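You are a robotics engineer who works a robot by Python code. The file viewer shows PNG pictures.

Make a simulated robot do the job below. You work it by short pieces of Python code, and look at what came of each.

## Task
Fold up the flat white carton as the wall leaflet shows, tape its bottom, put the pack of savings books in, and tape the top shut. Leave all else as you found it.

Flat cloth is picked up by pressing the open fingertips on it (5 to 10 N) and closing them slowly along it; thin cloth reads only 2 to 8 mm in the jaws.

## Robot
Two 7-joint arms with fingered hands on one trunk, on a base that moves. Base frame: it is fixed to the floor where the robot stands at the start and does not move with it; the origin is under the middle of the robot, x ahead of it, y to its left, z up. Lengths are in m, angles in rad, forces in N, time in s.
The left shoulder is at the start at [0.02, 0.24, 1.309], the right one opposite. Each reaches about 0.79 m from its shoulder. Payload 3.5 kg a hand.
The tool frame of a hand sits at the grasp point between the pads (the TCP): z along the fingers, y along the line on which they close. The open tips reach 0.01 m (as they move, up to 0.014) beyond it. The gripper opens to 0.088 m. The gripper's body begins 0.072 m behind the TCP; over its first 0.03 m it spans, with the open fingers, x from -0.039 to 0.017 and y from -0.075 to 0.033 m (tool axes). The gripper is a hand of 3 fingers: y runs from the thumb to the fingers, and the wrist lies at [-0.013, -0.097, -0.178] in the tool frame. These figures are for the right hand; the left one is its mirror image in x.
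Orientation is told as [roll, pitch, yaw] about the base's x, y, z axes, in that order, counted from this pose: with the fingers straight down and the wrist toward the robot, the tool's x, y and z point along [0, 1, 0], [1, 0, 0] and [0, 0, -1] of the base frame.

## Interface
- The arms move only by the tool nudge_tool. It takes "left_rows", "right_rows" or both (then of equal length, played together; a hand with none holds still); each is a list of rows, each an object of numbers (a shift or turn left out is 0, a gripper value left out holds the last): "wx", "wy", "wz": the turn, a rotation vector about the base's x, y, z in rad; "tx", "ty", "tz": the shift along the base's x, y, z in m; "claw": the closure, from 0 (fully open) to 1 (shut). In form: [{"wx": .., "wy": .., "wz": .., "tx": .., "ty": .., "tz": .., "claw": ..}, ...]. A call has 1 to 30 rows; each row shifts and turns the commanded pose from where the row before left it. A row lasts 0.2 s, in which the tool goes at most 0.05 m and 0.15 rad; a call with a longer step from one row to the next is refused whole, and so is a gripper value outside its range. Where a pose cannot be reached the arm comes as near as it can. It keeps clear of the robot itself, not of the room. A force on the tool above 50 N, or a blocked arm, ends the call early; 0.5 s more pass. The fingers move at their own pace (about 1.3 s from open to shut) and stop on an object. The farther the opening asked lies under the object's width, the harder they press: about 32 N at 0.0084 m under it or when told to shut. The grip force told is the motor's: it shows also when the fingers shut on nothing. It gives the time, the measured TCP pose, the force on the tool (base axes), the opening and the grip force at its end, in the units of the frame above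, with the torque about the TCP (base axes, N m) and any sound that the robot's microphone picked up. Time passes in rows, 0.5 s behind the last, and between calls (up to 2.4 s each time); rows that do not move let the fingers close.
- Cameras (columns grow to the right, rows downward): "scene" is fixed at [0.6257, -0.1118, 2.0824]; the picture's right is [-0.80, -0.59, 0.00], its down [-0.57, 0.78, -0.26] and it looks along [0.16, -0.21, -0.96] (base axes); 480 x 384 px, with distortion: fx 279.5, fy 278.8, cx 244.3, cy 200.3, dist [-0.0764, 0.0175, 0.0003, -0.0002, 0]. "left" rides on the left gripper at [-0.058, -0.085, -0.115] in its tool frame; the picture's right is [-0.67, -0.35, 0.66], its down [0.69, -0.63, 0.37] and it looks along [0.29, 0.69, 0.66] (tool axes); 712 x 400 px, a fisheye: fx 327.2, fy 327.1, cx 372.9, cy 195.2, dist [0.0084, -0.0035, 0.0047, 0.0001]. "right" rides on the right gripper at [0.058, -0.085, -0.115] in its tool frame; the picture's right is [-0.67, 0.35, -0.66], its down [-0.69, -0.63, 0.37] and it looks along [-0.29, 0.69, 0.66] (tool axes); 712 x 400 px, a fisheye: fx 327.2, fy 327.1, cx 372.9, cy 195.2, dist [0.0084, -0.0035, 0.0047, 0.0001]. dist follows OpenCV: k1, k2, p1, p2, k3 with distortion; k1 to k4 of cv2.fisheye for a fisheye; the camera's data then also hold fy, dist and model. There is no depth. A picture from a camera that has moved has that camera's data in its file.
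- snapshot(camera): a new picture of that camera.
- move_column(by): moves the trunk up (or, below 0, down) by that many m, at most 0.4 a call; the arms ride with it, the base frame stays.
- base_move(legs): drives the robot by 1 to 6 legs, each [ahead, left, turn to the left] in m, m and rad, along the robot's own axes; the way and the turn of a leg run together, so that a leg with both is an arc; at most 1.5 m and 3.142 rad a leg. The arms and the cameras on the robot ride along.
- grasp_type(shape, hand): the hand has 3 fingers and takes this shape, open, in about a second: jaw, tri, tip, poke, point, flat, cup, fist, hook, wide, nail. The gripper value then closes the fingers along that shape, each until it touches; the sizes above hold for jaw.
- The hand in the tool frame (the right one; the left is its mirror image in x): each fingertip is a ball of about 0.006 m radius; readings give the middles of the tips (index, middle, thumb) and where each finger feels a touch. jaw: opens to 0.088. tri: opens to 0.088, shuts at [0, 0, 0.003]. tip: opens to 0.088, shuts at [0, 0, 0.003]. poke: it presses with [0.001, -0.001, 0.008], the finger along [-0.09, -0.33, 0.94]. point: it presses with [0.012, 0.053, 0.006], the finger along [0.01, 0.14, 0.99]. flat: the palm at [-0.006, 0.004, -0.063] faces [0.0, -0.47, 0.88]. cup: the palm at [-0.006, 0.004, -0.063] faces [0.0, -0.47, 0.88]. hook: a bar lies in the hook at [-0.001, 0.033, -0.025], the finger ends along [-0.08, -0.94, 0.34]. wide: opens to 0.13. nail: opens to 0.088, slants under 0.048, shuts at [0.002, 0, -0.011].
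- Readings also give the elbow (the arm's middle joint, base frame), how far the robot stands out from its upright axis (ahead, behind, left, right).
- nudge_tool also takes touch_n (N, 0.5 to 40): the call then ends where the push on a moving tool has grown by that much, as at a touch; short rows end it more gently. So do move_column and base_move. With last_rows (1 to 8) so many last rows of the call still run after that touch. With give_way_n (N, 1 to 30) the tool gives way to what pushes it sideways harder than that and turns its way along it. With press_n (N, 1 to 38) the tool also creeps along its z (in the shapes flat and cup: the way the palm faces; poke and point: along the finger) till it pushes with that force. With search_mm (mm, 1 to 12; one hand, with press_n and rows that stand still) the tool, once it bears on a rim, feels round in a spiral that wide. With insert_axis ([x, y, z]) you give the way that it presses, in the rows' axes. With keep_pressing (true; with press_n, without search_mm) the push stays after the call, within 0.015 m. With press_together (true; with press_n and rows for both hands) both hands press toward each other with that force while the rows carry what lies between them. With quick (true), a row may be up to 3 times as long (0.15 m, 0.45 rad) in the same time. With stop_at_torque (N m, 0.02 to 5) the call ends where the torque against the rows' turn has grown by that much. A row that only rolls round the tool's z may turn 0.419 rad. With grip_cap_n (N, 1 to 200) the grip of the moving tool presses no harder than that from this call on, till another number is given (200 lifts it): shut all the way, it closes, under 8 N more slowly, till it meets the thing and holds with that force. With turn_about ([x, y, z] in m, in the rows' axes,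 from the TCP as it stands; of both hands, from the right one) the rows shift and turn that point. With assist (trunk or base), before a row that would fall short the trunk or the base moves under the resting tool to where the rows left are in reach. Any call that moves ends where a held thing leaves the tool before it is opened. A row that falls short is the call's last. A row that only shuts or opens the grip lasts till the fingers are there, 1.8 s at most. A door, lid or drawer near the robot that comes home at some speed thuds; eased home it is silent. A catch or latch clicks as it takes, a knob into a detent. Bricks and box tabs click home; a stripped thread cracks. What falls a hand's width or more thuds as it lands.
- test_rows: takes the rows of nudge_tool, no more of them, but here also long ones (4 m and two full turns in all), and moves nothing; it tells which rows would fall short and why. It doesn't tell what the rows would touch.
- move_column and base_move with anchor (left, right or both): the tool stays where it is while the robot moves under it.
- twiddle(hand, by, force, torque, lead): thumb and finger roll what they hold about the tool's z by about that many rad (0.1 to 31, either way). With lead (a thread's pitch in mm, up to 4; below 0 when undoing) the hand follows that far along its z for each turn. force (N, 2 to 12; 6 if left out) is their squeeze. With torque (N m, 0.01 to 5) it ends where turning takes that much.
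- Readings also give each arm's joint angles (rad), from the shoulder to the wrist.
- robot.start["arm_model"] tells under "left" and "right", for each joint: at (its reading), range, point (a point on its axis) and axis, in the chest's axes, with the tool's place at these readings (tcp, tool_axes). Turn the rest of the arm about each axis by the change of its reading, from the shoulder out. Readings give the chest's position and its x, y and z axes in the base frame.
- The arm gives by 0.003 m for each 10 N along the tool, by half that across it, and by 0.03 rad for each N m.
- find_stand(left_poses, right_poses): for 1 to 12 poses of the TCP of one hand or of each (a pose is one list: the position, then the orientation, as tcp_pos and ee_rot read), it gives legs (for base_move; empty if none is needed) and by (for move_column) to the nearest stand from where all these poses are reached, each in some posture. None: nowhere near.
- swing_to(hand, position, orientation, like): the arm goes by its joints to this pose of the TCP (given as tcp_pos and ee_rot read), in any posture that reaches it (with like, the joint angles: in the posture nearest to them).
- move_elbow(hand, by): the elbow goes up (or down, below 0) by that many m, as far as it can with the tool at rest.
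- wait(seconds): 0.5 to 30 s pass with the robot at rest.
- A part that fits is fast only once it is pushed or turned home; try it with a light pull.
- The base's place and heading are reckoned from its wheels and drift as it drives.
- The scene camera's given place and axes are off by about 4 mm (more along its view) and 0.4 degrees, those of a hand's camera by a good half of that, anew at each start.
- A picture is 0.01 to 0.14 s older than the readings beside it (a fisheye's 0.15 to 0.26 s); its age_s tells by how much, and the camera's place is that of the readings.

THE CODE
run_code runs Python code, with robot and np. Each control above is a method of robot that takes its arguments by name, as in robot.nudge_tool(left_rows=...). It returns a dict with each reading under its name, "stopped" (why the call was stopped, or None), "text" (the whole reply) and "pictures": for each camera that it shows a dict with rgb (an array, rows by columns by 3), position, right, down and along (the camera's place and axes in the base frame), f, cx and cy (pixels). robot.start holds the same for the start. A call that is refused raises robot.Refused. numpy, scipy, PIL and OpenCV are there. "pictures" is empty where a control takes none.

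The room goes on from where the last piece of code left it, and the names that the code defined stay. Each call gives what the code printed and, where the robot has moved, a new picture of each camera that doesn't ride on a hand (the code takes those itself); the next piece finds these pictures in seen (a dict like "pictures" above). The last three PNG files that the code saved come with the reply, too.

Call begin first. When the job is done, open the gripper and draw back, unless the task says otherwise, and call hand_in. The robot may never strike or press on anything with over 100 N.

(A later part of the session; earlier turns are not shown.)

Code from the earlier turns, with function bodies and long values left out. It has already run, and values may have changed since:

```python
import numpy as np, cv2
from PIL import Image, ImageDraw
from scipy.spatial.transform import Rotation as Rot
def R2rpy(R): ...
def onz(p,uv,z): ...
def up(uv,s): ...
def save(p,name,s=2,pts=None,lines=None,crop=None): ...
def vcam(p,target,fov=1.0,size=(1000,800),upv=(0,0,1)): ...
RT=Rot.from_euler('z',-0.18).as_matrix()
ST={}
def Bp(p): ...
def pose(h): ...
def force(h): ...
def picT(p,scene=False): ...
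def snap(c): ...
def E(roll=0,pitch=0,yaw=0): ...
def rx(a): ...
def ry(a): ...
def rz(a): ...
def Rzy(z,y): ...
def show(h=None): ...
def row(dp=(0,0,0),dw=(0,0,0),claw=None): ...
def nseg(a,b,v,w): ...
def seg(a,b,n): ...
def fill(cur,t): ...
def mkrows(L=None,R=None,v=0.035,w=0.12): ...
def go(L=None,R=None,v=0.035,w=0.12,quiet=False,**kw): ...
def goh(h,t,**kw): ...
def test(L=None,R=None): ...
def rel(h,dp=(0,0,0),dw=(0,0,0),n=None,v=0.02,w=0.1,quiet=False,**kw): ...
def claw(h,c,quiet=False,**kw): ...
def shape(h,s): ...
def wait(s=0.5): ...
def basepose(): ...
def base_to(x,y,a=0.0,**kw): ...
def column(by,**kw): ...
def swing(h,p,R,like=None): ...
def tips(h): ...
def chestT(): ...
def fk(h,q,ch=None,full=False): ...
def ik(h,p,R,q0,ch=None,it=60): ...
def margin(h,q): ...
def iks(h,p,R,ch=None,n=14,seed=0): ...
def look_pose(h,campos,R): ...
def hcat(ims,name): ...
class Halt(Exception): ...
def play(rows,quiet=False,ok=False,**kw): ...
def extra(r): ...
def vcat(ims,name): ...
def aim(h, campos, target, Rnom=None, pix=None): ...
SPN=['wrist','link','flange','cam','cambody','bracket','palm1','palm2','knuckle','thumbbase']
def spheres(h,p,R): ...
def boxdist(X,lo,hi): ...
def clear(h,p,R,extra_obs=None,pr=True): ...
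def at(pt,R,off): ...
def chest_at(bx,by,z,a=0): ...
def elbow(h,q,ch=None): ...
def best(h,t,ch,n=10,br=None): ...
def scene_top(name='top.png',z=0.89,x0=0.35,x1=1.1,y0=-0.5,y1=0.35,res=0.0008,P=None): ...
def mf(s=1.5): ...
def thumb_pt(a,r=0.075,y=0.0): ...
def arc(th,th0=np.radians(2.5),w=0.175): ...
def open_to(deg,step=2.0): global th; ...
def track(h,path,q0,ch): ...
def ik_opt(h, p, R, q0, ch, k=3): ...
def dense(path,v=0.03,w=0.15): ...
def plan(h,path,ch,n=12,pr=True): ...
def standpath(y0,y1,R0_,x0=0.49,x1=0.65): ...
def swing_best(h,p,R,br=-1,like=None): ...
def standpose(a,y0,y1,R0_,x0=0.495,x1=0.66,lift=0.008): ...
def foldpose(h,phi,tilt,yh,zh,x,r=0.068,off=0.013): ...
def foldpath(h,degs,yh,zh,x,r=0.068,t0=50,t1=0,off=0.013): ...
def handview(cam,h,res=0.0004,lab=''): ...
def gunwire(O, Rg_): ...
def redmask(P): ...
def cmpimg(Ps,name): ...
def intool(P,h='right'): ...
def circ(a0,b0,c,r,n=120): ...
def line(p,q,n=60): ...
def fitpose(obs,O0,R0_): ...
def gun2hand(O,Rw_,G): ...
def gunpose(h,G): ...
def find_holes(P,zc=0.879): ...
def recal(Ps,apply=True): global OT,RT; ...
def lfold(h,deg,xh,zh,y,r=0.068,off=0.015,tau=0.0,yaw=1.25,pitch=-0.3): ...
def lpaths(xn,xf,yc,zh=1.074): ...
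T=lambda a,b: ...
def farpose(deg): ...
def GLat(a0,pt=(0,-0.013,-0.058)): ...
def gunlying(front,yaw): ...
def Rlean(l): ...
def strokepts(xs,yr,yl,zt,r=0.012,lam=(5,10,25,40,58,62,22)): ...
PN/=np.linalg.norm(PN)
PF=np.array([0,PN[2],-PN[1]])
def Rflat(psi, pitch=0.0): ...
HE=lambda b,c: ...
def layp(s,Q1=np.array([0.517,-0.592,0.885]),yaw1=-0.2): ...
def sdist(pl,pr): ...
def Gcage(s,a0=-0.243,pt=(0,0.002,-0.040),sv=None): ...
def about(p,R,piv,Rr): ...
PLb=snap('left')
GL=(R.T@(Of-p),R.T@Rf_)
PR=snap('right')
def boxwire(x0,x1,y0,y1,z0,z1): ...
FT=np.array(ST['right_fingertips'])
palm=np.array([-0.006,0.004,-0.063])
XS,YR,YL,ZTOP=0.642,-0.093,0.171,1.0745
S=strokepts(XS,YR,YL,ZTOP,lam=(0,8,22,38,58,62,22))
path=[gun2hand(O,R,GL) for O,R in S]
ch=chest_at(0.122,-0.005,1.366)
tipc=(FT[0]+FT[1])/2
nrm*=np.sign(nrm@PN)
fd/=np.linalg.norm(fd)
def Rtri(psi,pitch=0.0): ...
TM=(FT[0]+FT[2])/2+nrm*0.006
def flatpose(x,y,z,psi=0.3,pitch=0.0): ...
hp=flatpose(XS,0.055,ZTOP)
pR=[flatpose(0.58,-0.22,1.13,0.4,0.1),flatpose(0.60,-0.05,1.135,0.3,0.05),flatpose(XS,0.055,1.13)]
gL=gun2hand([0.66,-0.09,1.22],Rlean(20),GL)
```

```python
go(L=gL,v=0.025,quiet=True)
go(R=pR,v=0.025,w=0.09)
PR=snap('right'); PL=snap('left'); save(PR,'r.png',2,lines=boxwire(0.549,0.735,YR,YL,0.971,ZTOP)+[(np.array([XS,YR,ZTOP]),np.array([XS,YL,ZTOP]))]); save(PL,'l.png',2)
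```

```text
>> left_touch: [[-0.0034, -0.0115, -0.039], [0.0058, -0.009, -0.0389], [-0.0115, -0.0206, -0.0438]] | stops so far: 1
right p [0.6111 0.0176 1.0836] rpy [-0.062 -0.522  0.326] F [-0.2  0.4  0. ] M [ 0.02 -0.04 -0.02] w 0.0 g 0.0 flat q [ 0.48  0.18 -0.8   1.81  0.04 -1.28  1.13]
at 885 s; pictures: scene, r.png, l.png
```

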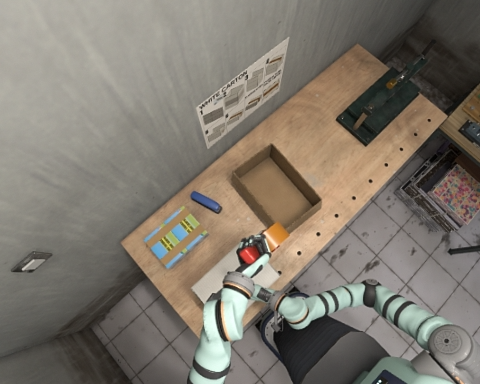

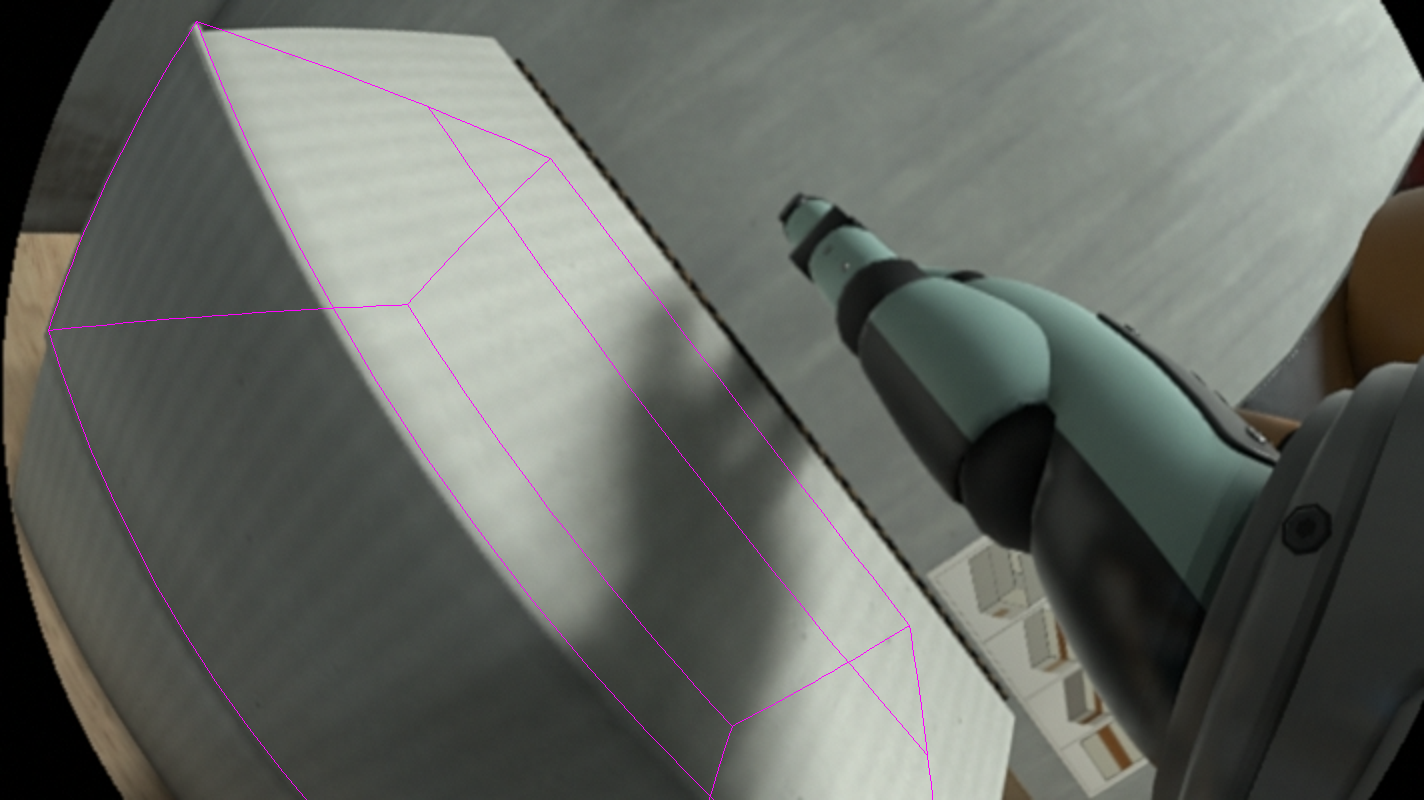

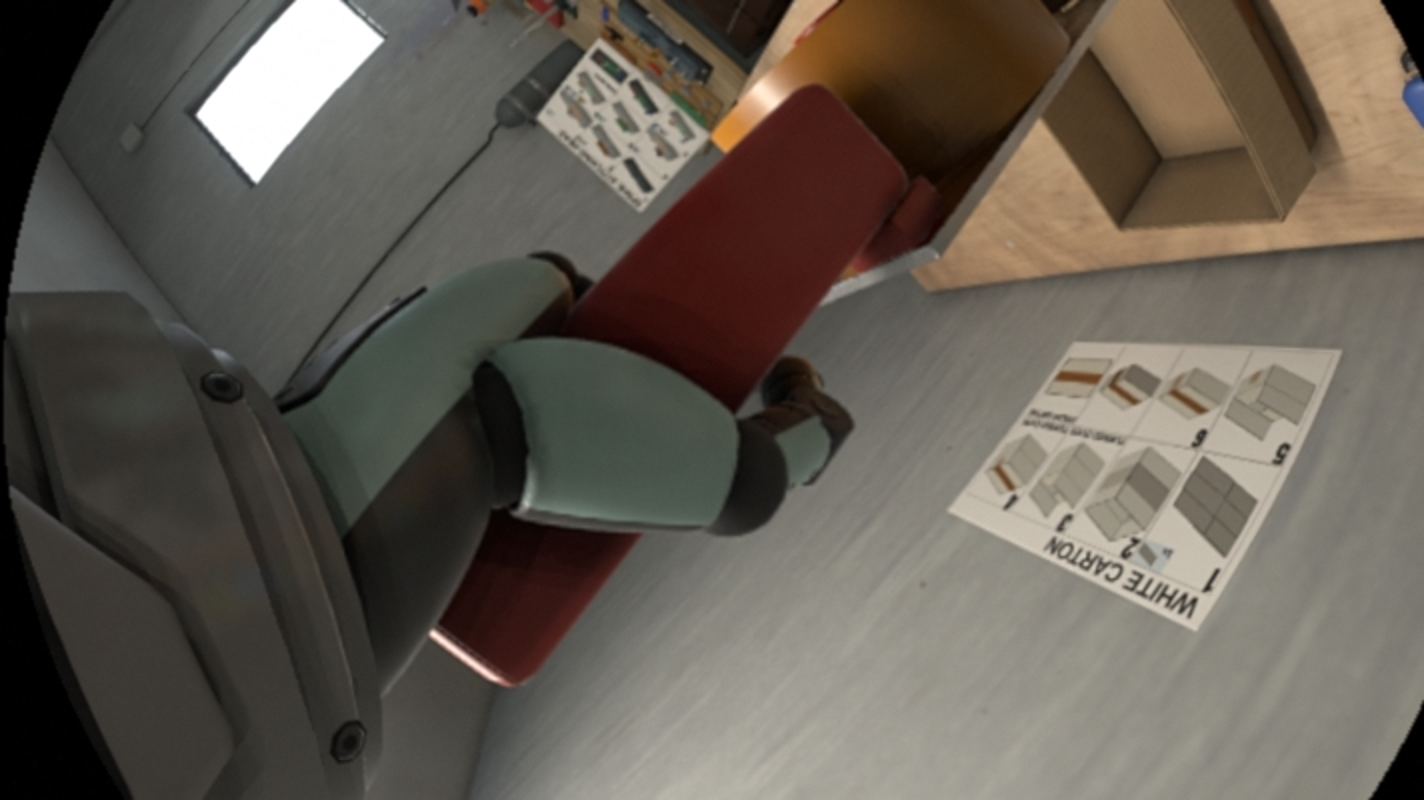

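```python
def tch(h): 
    t=ST.get(h+'_touch'); return t
def rd(s=0.5):
    ST['left_touch']=None; ST['right_touch']=None; f=mf(s); return np.round(f[0],1),np.round(f[1],1)
for z in (1.105,1.095,1.087,1.082,1.079,1.076,1.074):
    go(R=flatpose(XS,0.055,z),v=0.004,quiet=True); f=rd(); print(z,f[1],ST['right_moment'],tch('right'),np.round(tips('right')[:,2],4))
    if f[1][2]>7: break
PR=snap('right'); save(PR,'r.png',2,lines=boxwire(0.549,0.735,YR,YL,0.971,ZTOP)+[(np.array([XS,YR,ZTOP]),np.array([XS,YL,ZTOP]))])
```

```text
1.105 [-0.1  0.2 -0.1] [0.02, -0.01, -0.02] None [1.1145 1.1201 1.1164]
1.095 [ 0.1 -0.3  0.2] [0.04, -0.06, -0.04] [None, None, [0.0334, 0.046, -0.0333]] [1.1096 1.1069 1.1032]
1.087 [ 0.3 -0.1  1.4] [0.1, -0.01, -0.04] [[0.0105, 0.077, -0.0163], None, [0.034, 0.046, -0.0339]] [1.1005 1.1016 1.0997]
1.082 [0.2 0.9 3. ] [0.03, -0.08, 0.0] [[0.0102, 0.0622, -0.0264], None, [0.034, 0.0454, -0.0338]] [1.0927 1.0946 1.0916]
1.079 [0.4 0.6 3.1] [0.06, -0.1, -0.01] [[0.011, 0.0786, -0.0184], None, [0.0338, 0.0459, -0.0347]] [1.0925 1.0923 1.0902]
1.076 [ 0.2 -0.   4. ] [0.11, -0.1, -0.02] [[0.01, 0.0779, -0.0164], None, [0.0349, 0.0451, -0.0346]] [1.0882 1.0893 1.0866]
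1.074 [-0.1 -0.9  4.3] [0.14, -0.17, 0.0] [[0.0105, 0.0786, -0.0176], None, [0.0289, 0.0293, -0.0428]] [1.0861 1.0861 1.0847]
at 896 s; pictures: scene, r.png
```

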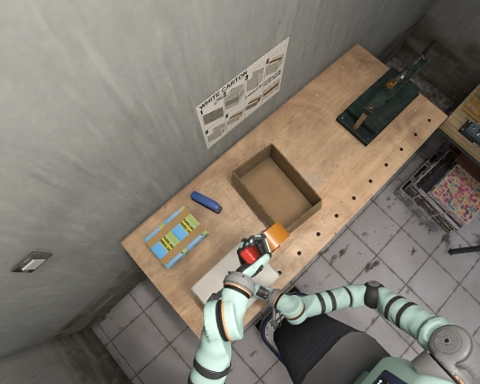

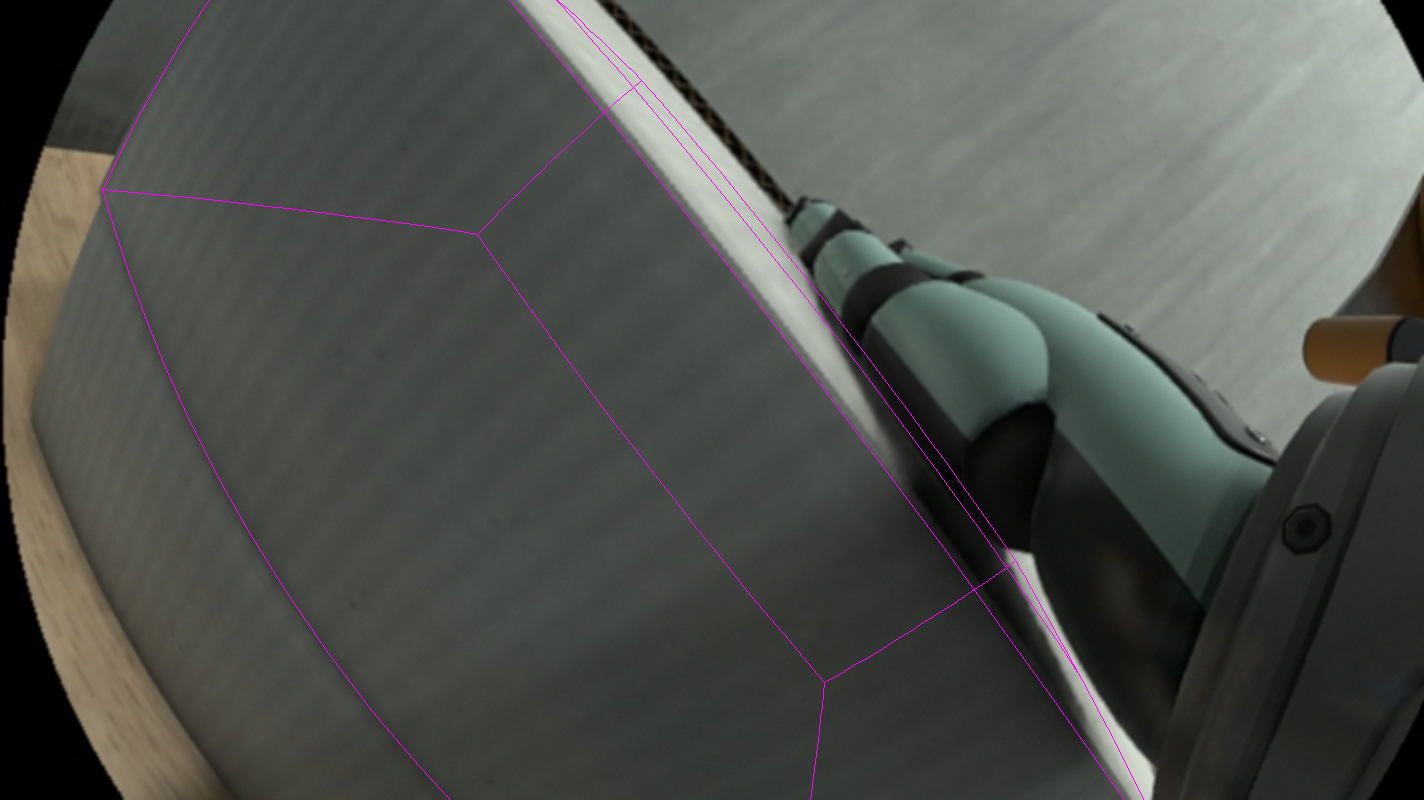

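```python
p,R=pose('right'); piv=p+R@FT[2]
go(R=about(p,R,piv,rz(0.3)@ry(0.07)@rz(-0.3)),v=0.003,w=0.03,quiet=True); f=rd(); print(f[1],ST['right_moment'],tch('right'),np.round(tips('right')[:,2],4))
for k in range(5):
    if f[1][2]>9: break
    rel('right',(0,0,-0.002),quiet=True); f=rd(); print(f[1],ST['right_moment'],tch('right'),np.round(tips('right')[:,2],4))
PR=snap('right'); save(PR,'r.png',2,lines=boxwire(0.549,0.735,YR,YL,0.971,ZTOP)+[(np.array([XS,YR,ZTOP]),np.array([XS,YL,ZTOP]))])
```

```text
[-0.2  0.4  4.3] [0.1, -0.18, 0.02] [[0.0108, 0.0789, -0.017], None, [0.0332, 0.0454, -0.0354]] [1.0817 1.0825 1.0841]
[1.  1.  5.3] [0.08, -0.17, 0.0] [[0.01, 0.0772, -0.0183], None, [0.033, 0.0456, -0.035]] [1.0812 1.0825 1.0831]
[-0.6  1.2  5.5] [0.09, -0.2, 0.02] [[0.0099, 0.0781, -0.0162], None, [0.0286, 0.0459, -0.0348]] [1.078  1.0801 1.0809]
[-0.7  1.1  6.5] [0.1, -0.22, 0.01] [[0.0097, 0.078, -0.0164], [-0.0088, 0.0866, -0.0127], [0.0198, 0.0049, -0.0541]] [1.0779 1.0784 1.079 ]
[-0.7  0.6  7.7] [0.06, -0.27, 0.0] [[0.0102, 0.0794, -0.0166], [-0.0086, 0.0867, -0.0132], [0.02, 0.003, -0.0551]] [1.0776 1.0777 1.0793]
[ 0.5  0.2 11.2] [0.24, -0.13, 0.01] [[0.01, 0.0801, -0.0168], [-0.0089, 0.0874, -0.0134], [0.021, 0.0047, -0.056]] [1.0765 1.0771 1.0781]
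at 904 s; pictures: scene, r.png
```

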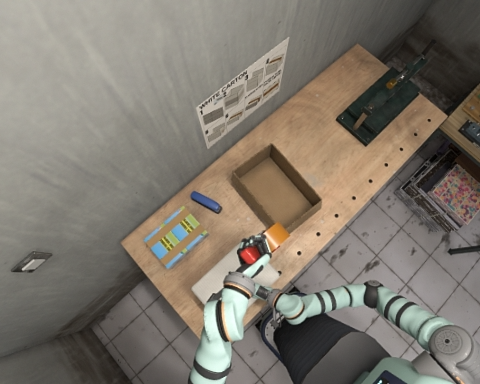

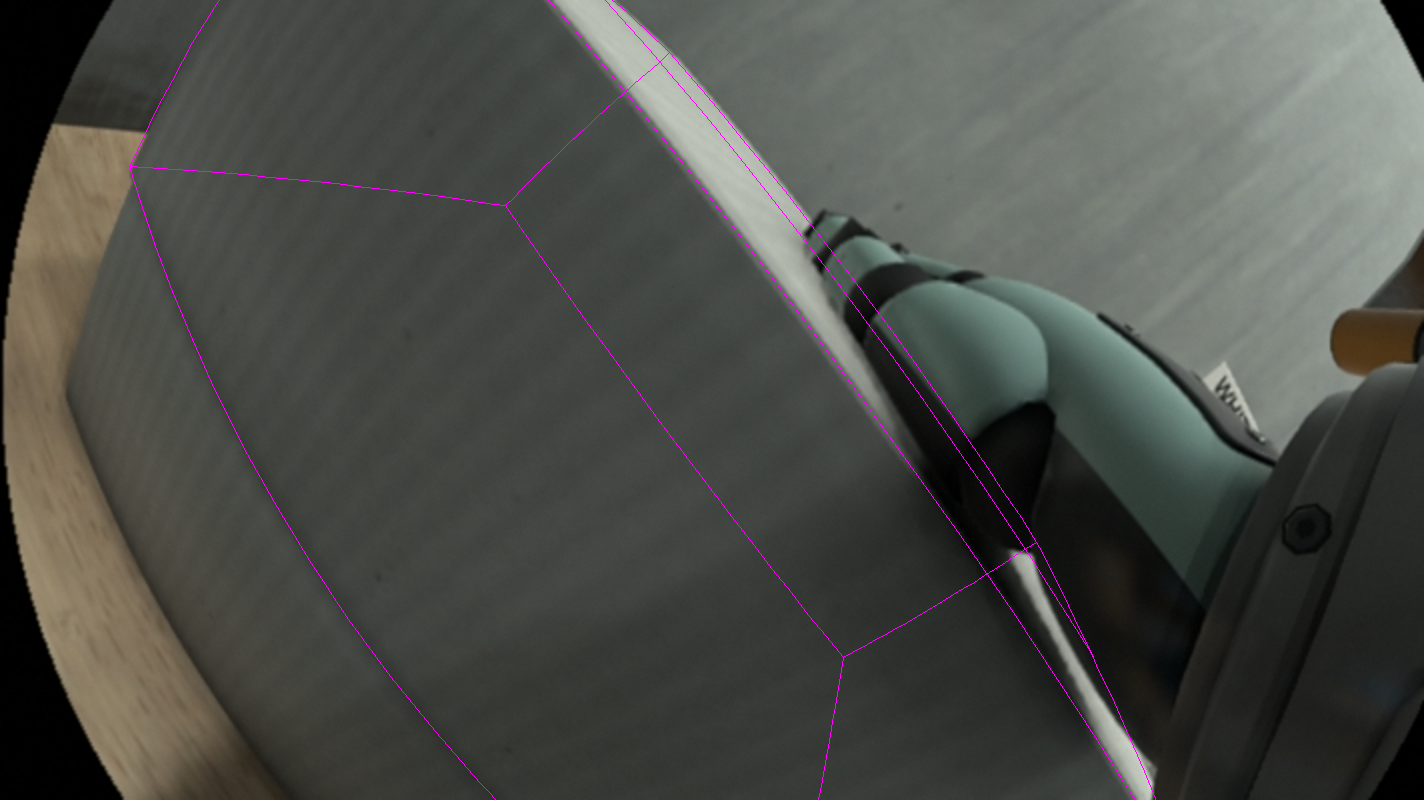

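```python
RR=0.0125
GC={'O':gunpose('left',GL)[0].copy(),'l':20.0}
def gset(O,l,v=0.02,w=0.08,**kw):
    go(L=gun2hand(O,Rlean(l),GL),v=v,w=w,quiet=True,**kw); GC['O']=np.array(O,float); GC['l']=l
def gmove(O,l=None,v=0.004,w=0.025,**kw):
    O=np.array(O,float); l=GC['l'] if l is None else l
    n=int(max(1,np.ceil(np.linalg.norm(O-GC['O'])/v-1e-6),np.ceil(abs(np.radians(l-GC['l']))/w-1e-6)))
    Ps=[gun2hand(GC['O']+(O-GC['O'])*k/n,Rlean(GC['l']+(l-GC['l'])*k/n),GL) for k in range(n+1)]
    rows=[row(Ps[k+1][0]-Ps[k][0],Rot.from_matrix(Ps[k+1][1]@Ps[k][1].T).as_rotvec()) for k in range(n)]
    r=play({'left':rows},quiet=True,**kw); GC['O']=O; GC['l']=l; return r
def grep(s=0.5,pr=True):
    fl,fr=rd(s); Fc=fl+[0,0,4.0]; O,R=gunpose('left',GL); lam=np.degrees(np.arctan2(-R[1,0],-R[2,0]))
    if pr: print('cmd',np.round(GC['O'],4),round(GC['l'],1),'meas',np.round(O,4),round(lam,1),'Fc',np.round(Fc,1),'M',np.round(RT.T@ST['left_moment'],2),'R',fr)
    return Fc,O
import re
_extra=extra
def extra(r):
    t=r['text']; keys=[k for k in r if k not in('pictures','text')]
    out=[]
    if r.get('stopped'): out.append('STOP '+str(r['stopped']))
    for l_ in t.split('\n'):
        if re.match(r'(t|left_|right_|trunk travel|robot x|stands out|chest|stops so far)',l_) and not l_.startswith('the'): continue
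        if l_.strip(): out.append(l_)
    if out: print('   >>',' | '.join(out))
gset([XS,YR-RR-0.02,1.16],8); gset([XS,YR-RR-0.015,ZTOP-0.052],3,v=0.012); grep()
PR=snap('right'); PL=snap('left'); save(PR,'r.png',2,lines=gunwire(*gunpose('left',GL))); cmpimg([PLb,PL],'c.png')
```

```text
cmd [ 0.642  -0.1205  1.0225] 3 meas [ 0.6431 -0.1177  1.0236] 2.7 Fc [0.3 0.4 0. ] M [-0.05 -0.19  0.03] R [ 0.6 -0.2 12.3]
at 910 s; pictures: scene, r.png, c.png
```

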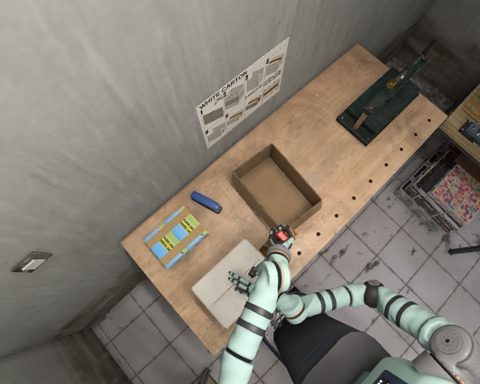

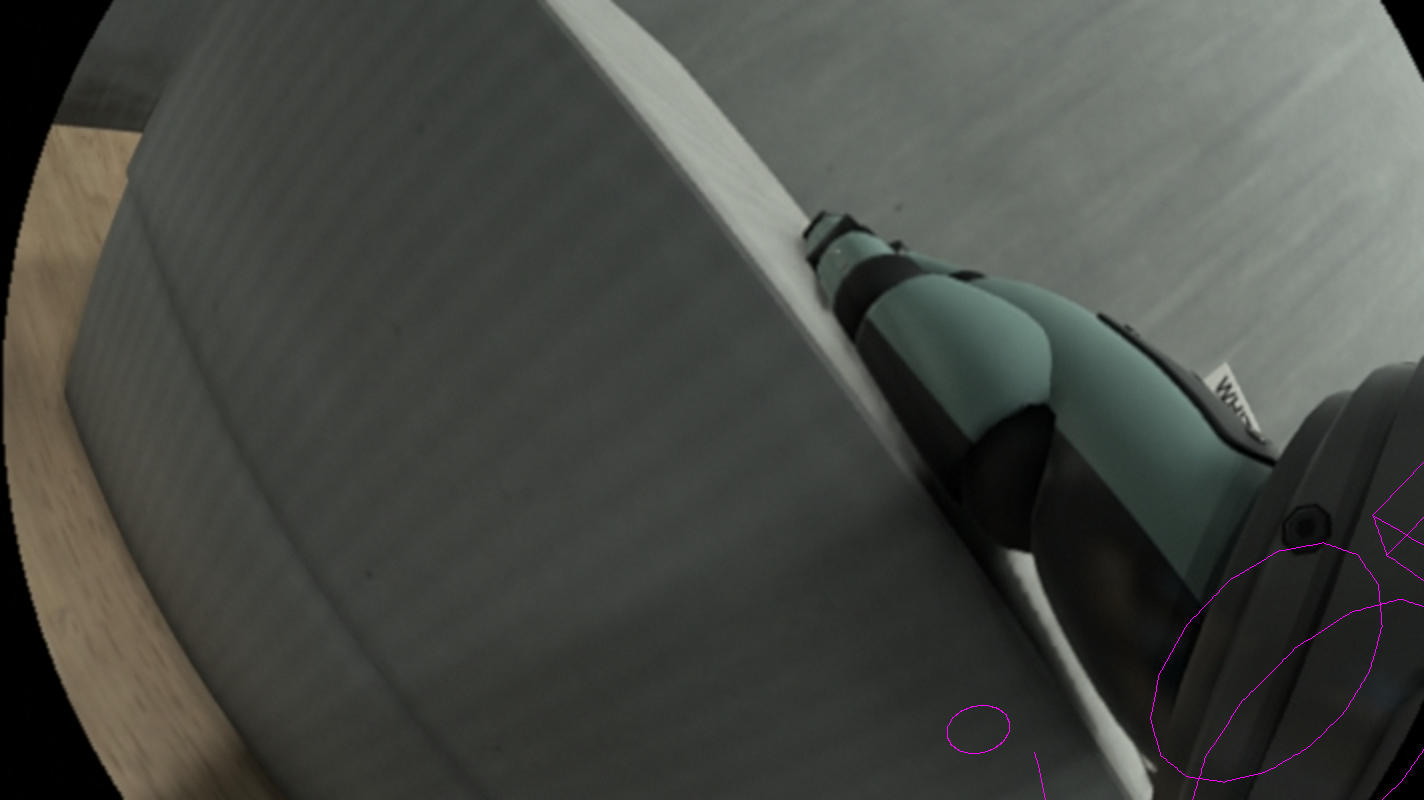

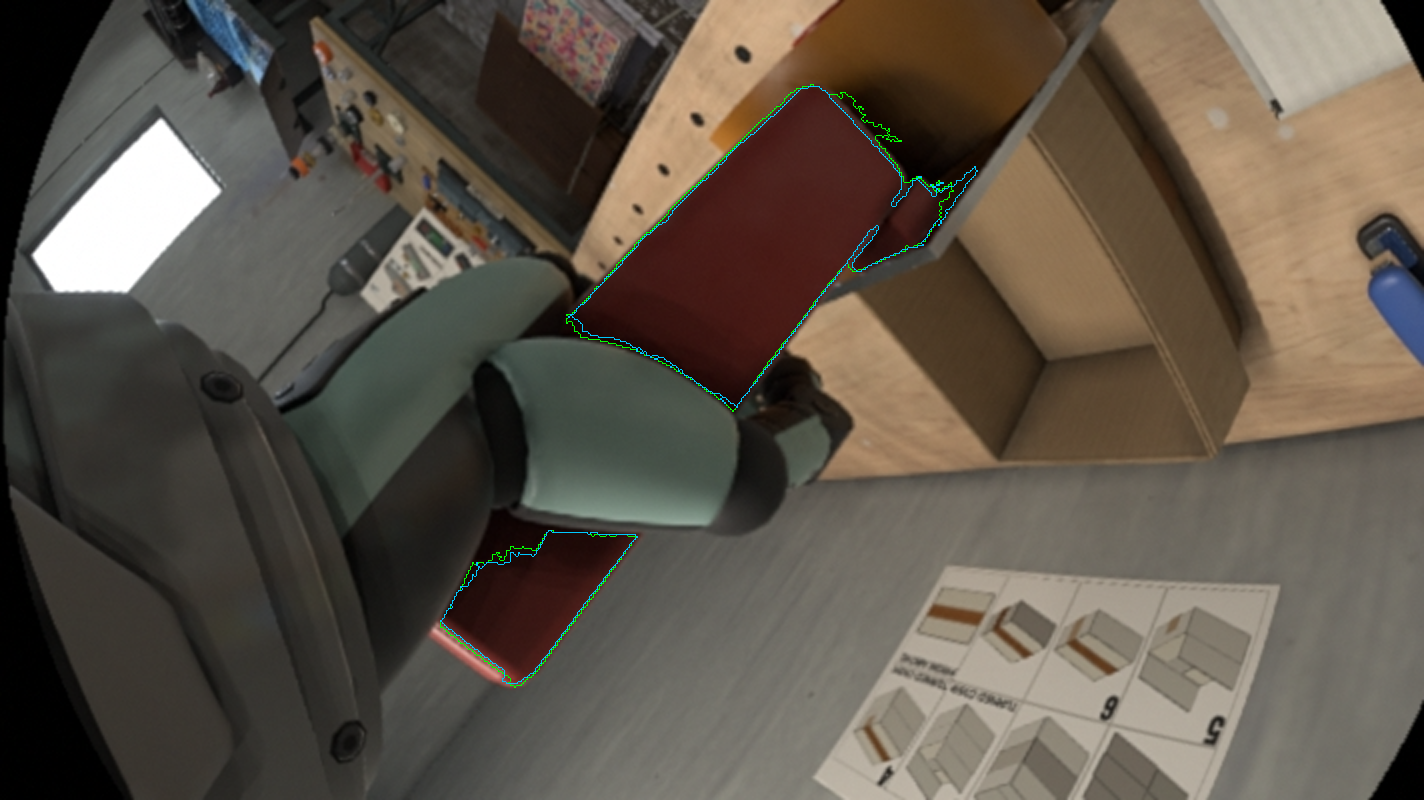

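```python
gmove(GC['O']+[-0.003,0.006,0]); grep()
for k in range(9):
    gmove(GC['O']+[0,0.004,0],v=0.002); Fc,O=grep()
    if -Fc[1]>4.2: break
PL=snap('left'); cmpimg([PLb,PL],'c.png')
```

```text
cmd [ 0.639  -0.1145  1.0225] 3 meas [ 0.6394 -0.111   1.0225] 2.7 Fc [ 0.2 -0.3 -0.2] M [-0.08 -0.15 -0.04] R [ 0.8 -0.1 12.4]
cmd [ 0.639  -0.1105  1.0225] 3 meas [ 0.6399 -0.1092  1.0231] 3.1 Fc [-0.2 -1.3 -0.1] M [-0.24 -0.2   0.06] R [-0.8  1.3 11.3]
cmd [ 0.639  -0.1065  1.0225] 3 meas [ 0.6388 -0.107   1.0226] 3.4 Fc [-0.3 -1.3 -0.6] M [-0.4  -0.16  0.07] R [ 0.7  0.6 12.2]
cmd [ 0.639  -0.1025  1.0225] 3 meas [ 0.639  -0.1027  1.0217] 3.4 Fc [-0.2 -2.4  0.1] M [-0.58 -0.14  0.15] R [-0.   2.  11.4]
cmd [ 0.639  -0.0985  1.0225] 3 meas [ 0.6372 -0.1004  1.0228] 3.6 Fc [ 0.  -3.   0.2] M [-0.68 -0.17  0.19] R [ 0.8  0.6 12. ]
cmd [ 0.639  -0.0945  1.0225] 3 meas [ 0.6386 -0.0971  1.0233] 3.6 Fc [ 0.  -3.3 -0.3] M [-0.71 -0.15  0.2 ] R [ 0.8  0.9 11.9]
cmd [ 0.639  -0.0905  1.0225] 3 meas [ 0.6402 -0.0956  1.0245] 3.9 Fc [-0.6 -4.1 -0.7] M [-0.88 -0.16  0.26] R [-0.6  1.  11.4]
cmd [ 0.639  -0.0865  1.0225] 3 meas [ 0.6391 -0.0921  1.0231] 4.0 Fc [-0.5 -4.1 -0.3] M [-0.91 -0.15  0.24] R [-0.   1.  11.1]
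cmd [ 0.639  -0.0825  1.0225] 3 meas [ 0.6384 -0.0883  1.0227] 4.2 Fc [-0.4 -5.1  0.2] M [-1.07 -0.13  0.27] R [ 1.   0.8 12.1]
at 922 s; pictures: scene, c.png
```

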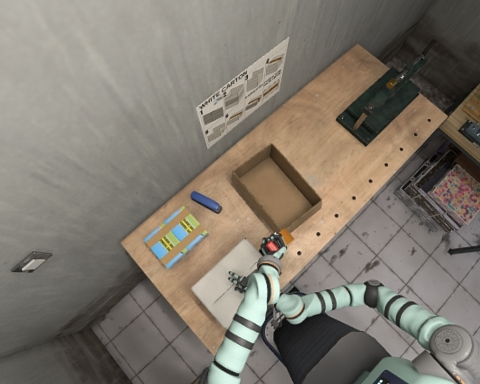

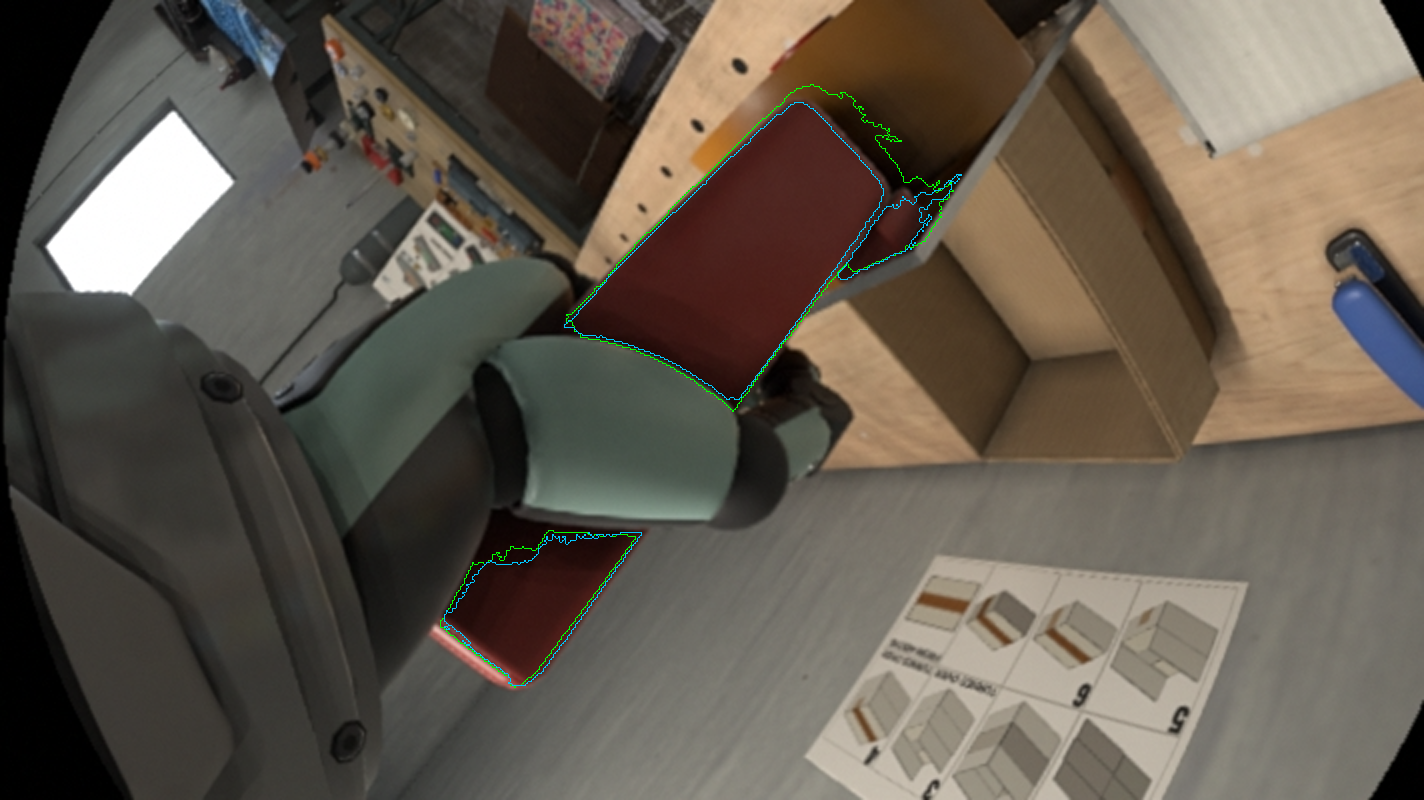

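```python
print(np.round(onz(PL,up((1212,153),2),1.073),4))
for k in range(3):
    gmove(GC['O']+[0,0,0.01],v=0.003); Fc,O=grep()
PL=snap('left'); cmpimg([PLb,PL],'c.png'); print(np.round(onz(PL,up((1212,153),2),1.073),4))
PS=snap('scene'); V=vcam(PS,[0.64,-0.1,1.03],fov=0.3); Image.fromarray(V['rgb']).save('v.png')
```

```text
[ 0.7302 -0.0899  1.073 ]
cmd [ 0.639  -0.0825  1.0325] 3 meas [ 0.6407 -0.089   1.0309] 4.2 Fc [ 0.1 -4.5 -0.3] M [-1.05 -0.14  0.28] R [ 0.3  1.  11.9]
cmd [ 0.639  -0.0825  1.0425] 3 meas [ 0.6387 -0.0886  1.0421] 4.2 Fc [-0.1 -4.7 -0.7] M [-1.01 -0.18  0.26] R [ 0.3  1.  12. ]
cmd [ 0.639  -0.0825  1.0525] 3 meas [ 0.6395 -0.0887  1.0519] 4.1 Fc [-0.3 -4.5 -0.8] M [-0.99 -0.17  0.29] R [ 0.7  0.2 12. ]
[ 0.7454 -0.1     1.073 ]
at 928 s; pictures: scene, c.png, v.png
```

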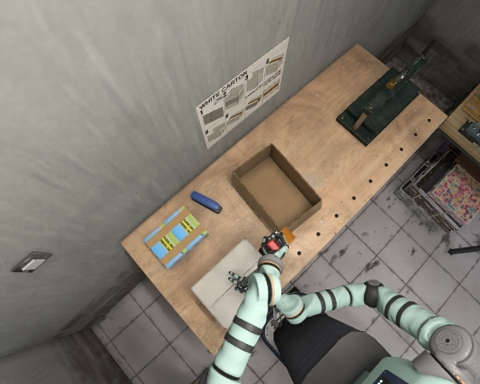

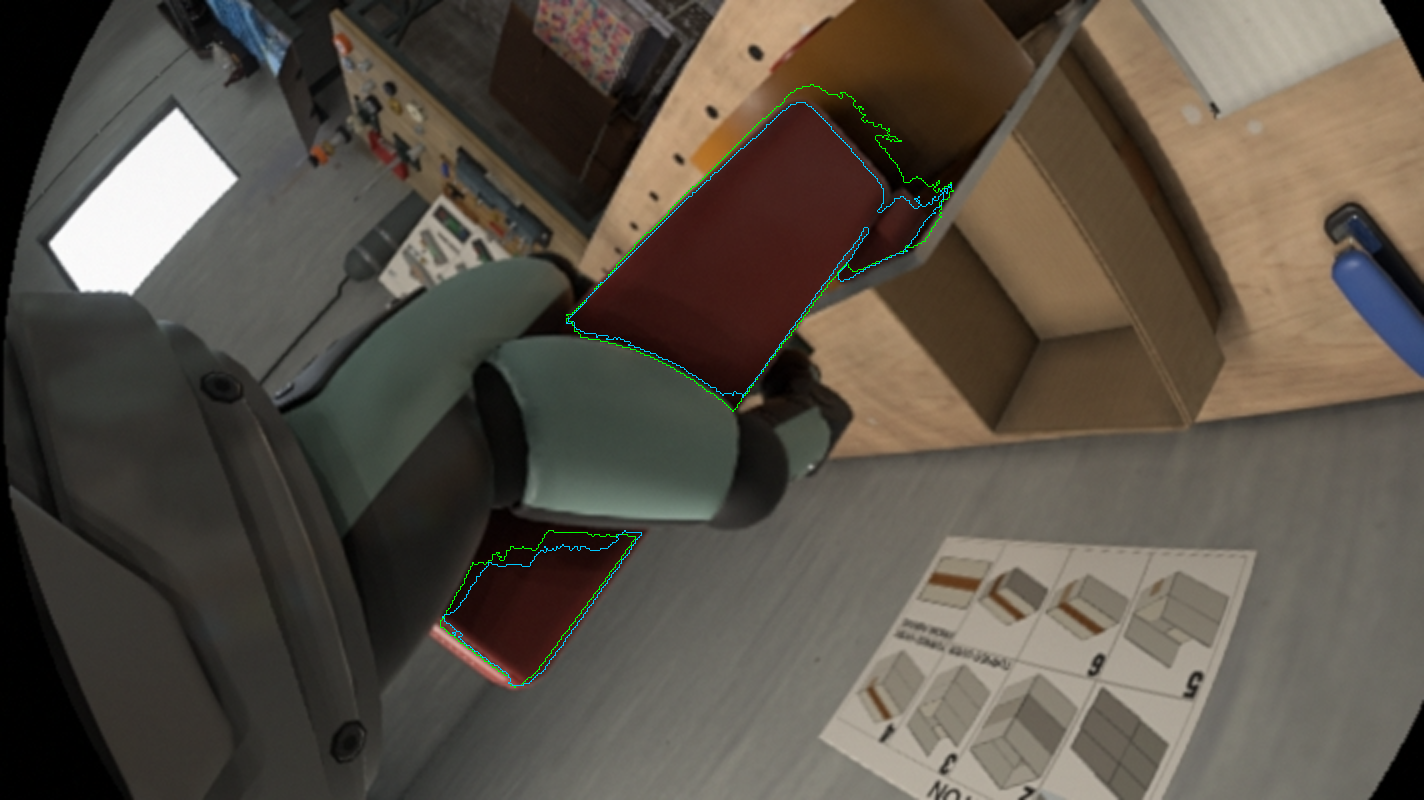

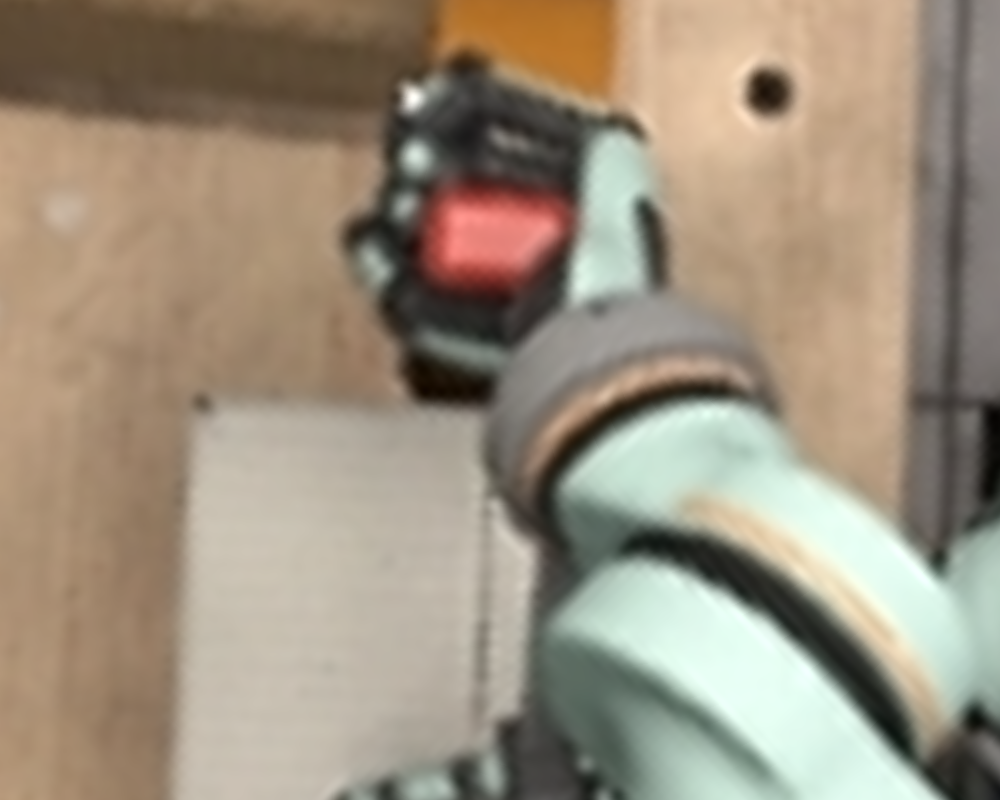

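```python
print(grep(2.0)[0])
RH0=pose('right')
for k in range(8):
    gmove(GC['O']+[0,-0.005,0],v=0.003); Fc,O=grep(0.8)
    if -Fc[1]<0.8: break
PL=snap('left'); cmpimg([PLb,PL],'c.png')
```

```text
cmd [ 0.639  -0.0825  1.0525] 3 meas [ 0.6396 -0.0886  1.0525] 4.1 Fc [ 0.  -4.3 -0.3] M [-0.97 -0.13  0.25] R [-0.1  0.8 11.7]
[ 0.  -4.3 -0.3]
cmd [ 0.639  -0.0875  1.0525] 3 meas [ 0.641  -0.0902  1.0527] 3.5 Fc [ 0.  -3.1  0.1] M [-0.64 -0.1   0.14] R [ 0.1  0.4 11.6]
cmd [ 0.639  -0.0925  1.0525] 3 meas [ 0.6401 -0.0931  1.0523] 3.1 Fc [ 0.  -1.7 -0.1] M [-0.43 -0.23  0.11] R [-0.3 -0.4 11.7]
cmd [ 0.639  -0.0975  1.0525] 3 meas [ 0.6401 -0.0938  1.0541] 2.6 Fc [-0.3 -0.3  0.1] M [-0.13 -0.19  0.05] R [ 0.3 -0.7 12.2]
at 935 s; pictures: scene, c.png
```

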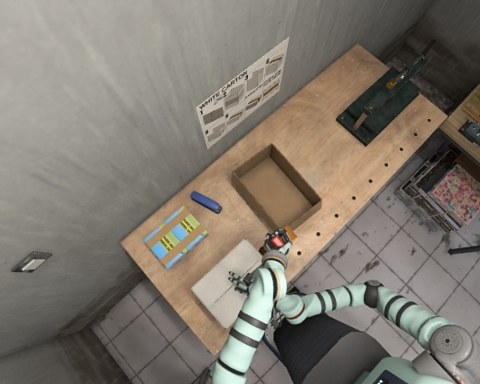

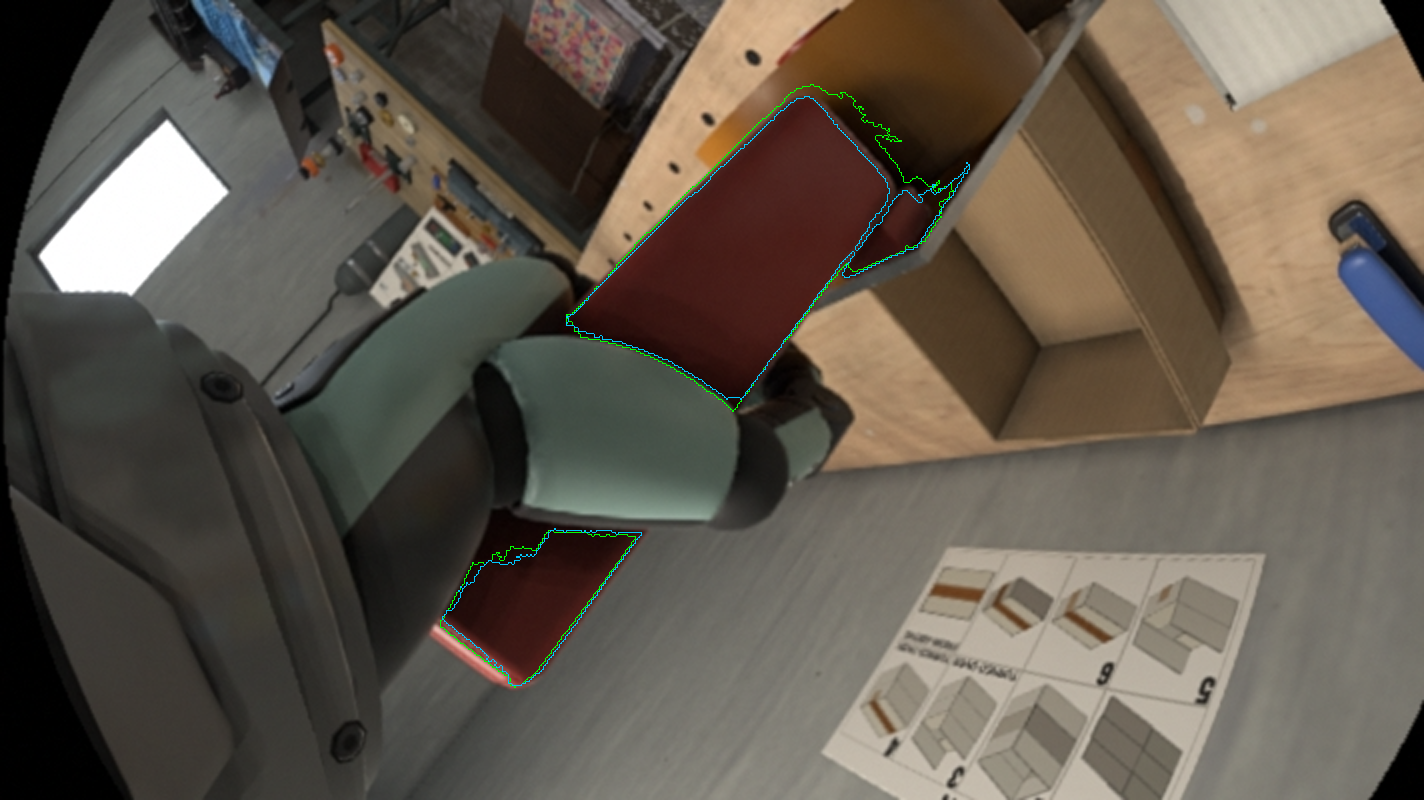

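```python
v3=aim('right',[0.44,-0.27,1.06],[0.64,-0.095,1.04],Rnom=Rtri(0.3,0.1),pix=(230,200)); print(np.round(v3[0],3),R2rpy(v3[1]),[np.round(v3[0]+v3[1]@t,3) for t in FT])
ob={'box':([0.546,-0.093,0.88],[0.734,0.171,1.11]),'gun':([0.60,-0.23,1.03],[0.68,-0.09,1.33])}
clear('right',*v3,extra_obs=ob)
pR=[flatpose(XS,0.055,1.125,0.3,0.07),flatpose(0.55,0.0,1.125,0.4,0.07),flatpose(0.54,-0.2,1.11,0.4,0.07),v3]
plan('right',[pose('right')]+pR,ch,n=3); test(R=pR)
```

```text
[ 0.587 -0.224  1.063] [ 0.2002 -0.9884  0.5257] [array([ 0.607, -0.204,  1.137]), array([ 0.627, -0.215,  1.138]), array([ 0.562, -0.205,  1.123])]
clear right [(0.036, 'gun', 'knuckle'), (0.091, 'brown', 'thumbbase'), (0.145, 'table', 'wrist')]
right 0.19 [ 0.77  0.42 -1.24  1.7   0.14 -1.29  1.69] -> [ 0.18  0.99 -0.72  1.69  0.47  0.52  0.26] elb [ 0.37 -0.31  1.17] [ 0.21 -0.48  1.19]
right 0.17 [ 0.8   0.43 -1.27  1.7   2.57  1.3  -2.14] -> [ 0.3   1.08 -0.93  1.69  0.75  0.63  0.01] elb [ 0.38 -0.32  1.18] [ 0.23 -0.5   1.22]
TEST 6 every row is in reach
right fingertips at the last pose, as now bent (base frame): [[0.557, -0.339, 1.138], [0.571, -0.354, 1.143], [0.518, -0.336, 1.124]]
at 935 s; pictures: scene
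```

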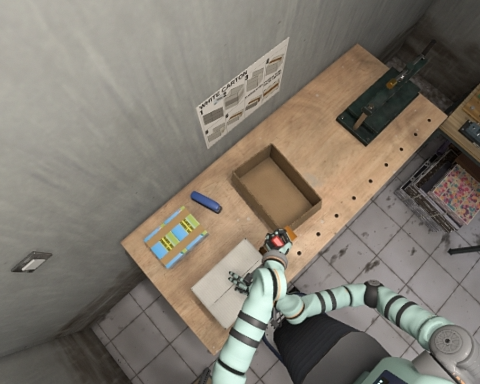

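```python
v3=aim('right',[0.42,-0.34,1.06],[0.64,-0.095,1.04],Rnom=Rtri(0.3,0.1),pix=(170,200)); print([np.round(v3[0]+v3[1]@t,3) for t in FT]); clear('right',*v3,extra_obs=ob)
pR=[flatpose(XS,0.055,1.125,0.3,0.07),flatpose(0.55,0.0,1.125,0.4,0.07),flatpose(0.54,-0.27,1.11,0.4,0.07),v3]
go(R=pR[0],v=0.008,quiet=True); grep()
go(R=pR[1:],v=0.025,quiet=True); grep()
PR=snap('right'); save(PR,'r.png',2); V=vcam(PR,[0.64,-0.1,1.05],fov=0.6); Image.fromarray(V['rgb']).save('v.png')
```

```text
[array([ 0.589, -0.293,  1.147]), array([ 0.608, -0.305,  1.146]), array([ 0.544, -0.29 ,  1.133])]
clear right [(0.108, 'brown', 'thumbbase'), (0.112, 'gun', 'knuckle'), (0.139, 'table', 'wrist')]
cmd [ 0.639  -0.0975  1.0525] 3 meas [ 0.6397 -0.0935  1.0539] 2.4 Fc [-0.6 -0.3 -0.1] M [-0.08 -0.19  0.  ] R [ 0.5 -0.1 -0.4]
cmd [ 0.639  -0.0975  1.0525] 3 meas [ 0.6388 -0.0957  1.0534] 2.8 Fc [-0.1  0.3 -0.3] M [ 0.01 -0.2   0.02] R [-0.4 -0.1  0.1]
at 944 s; pictures: scene, r.png, v.png
```

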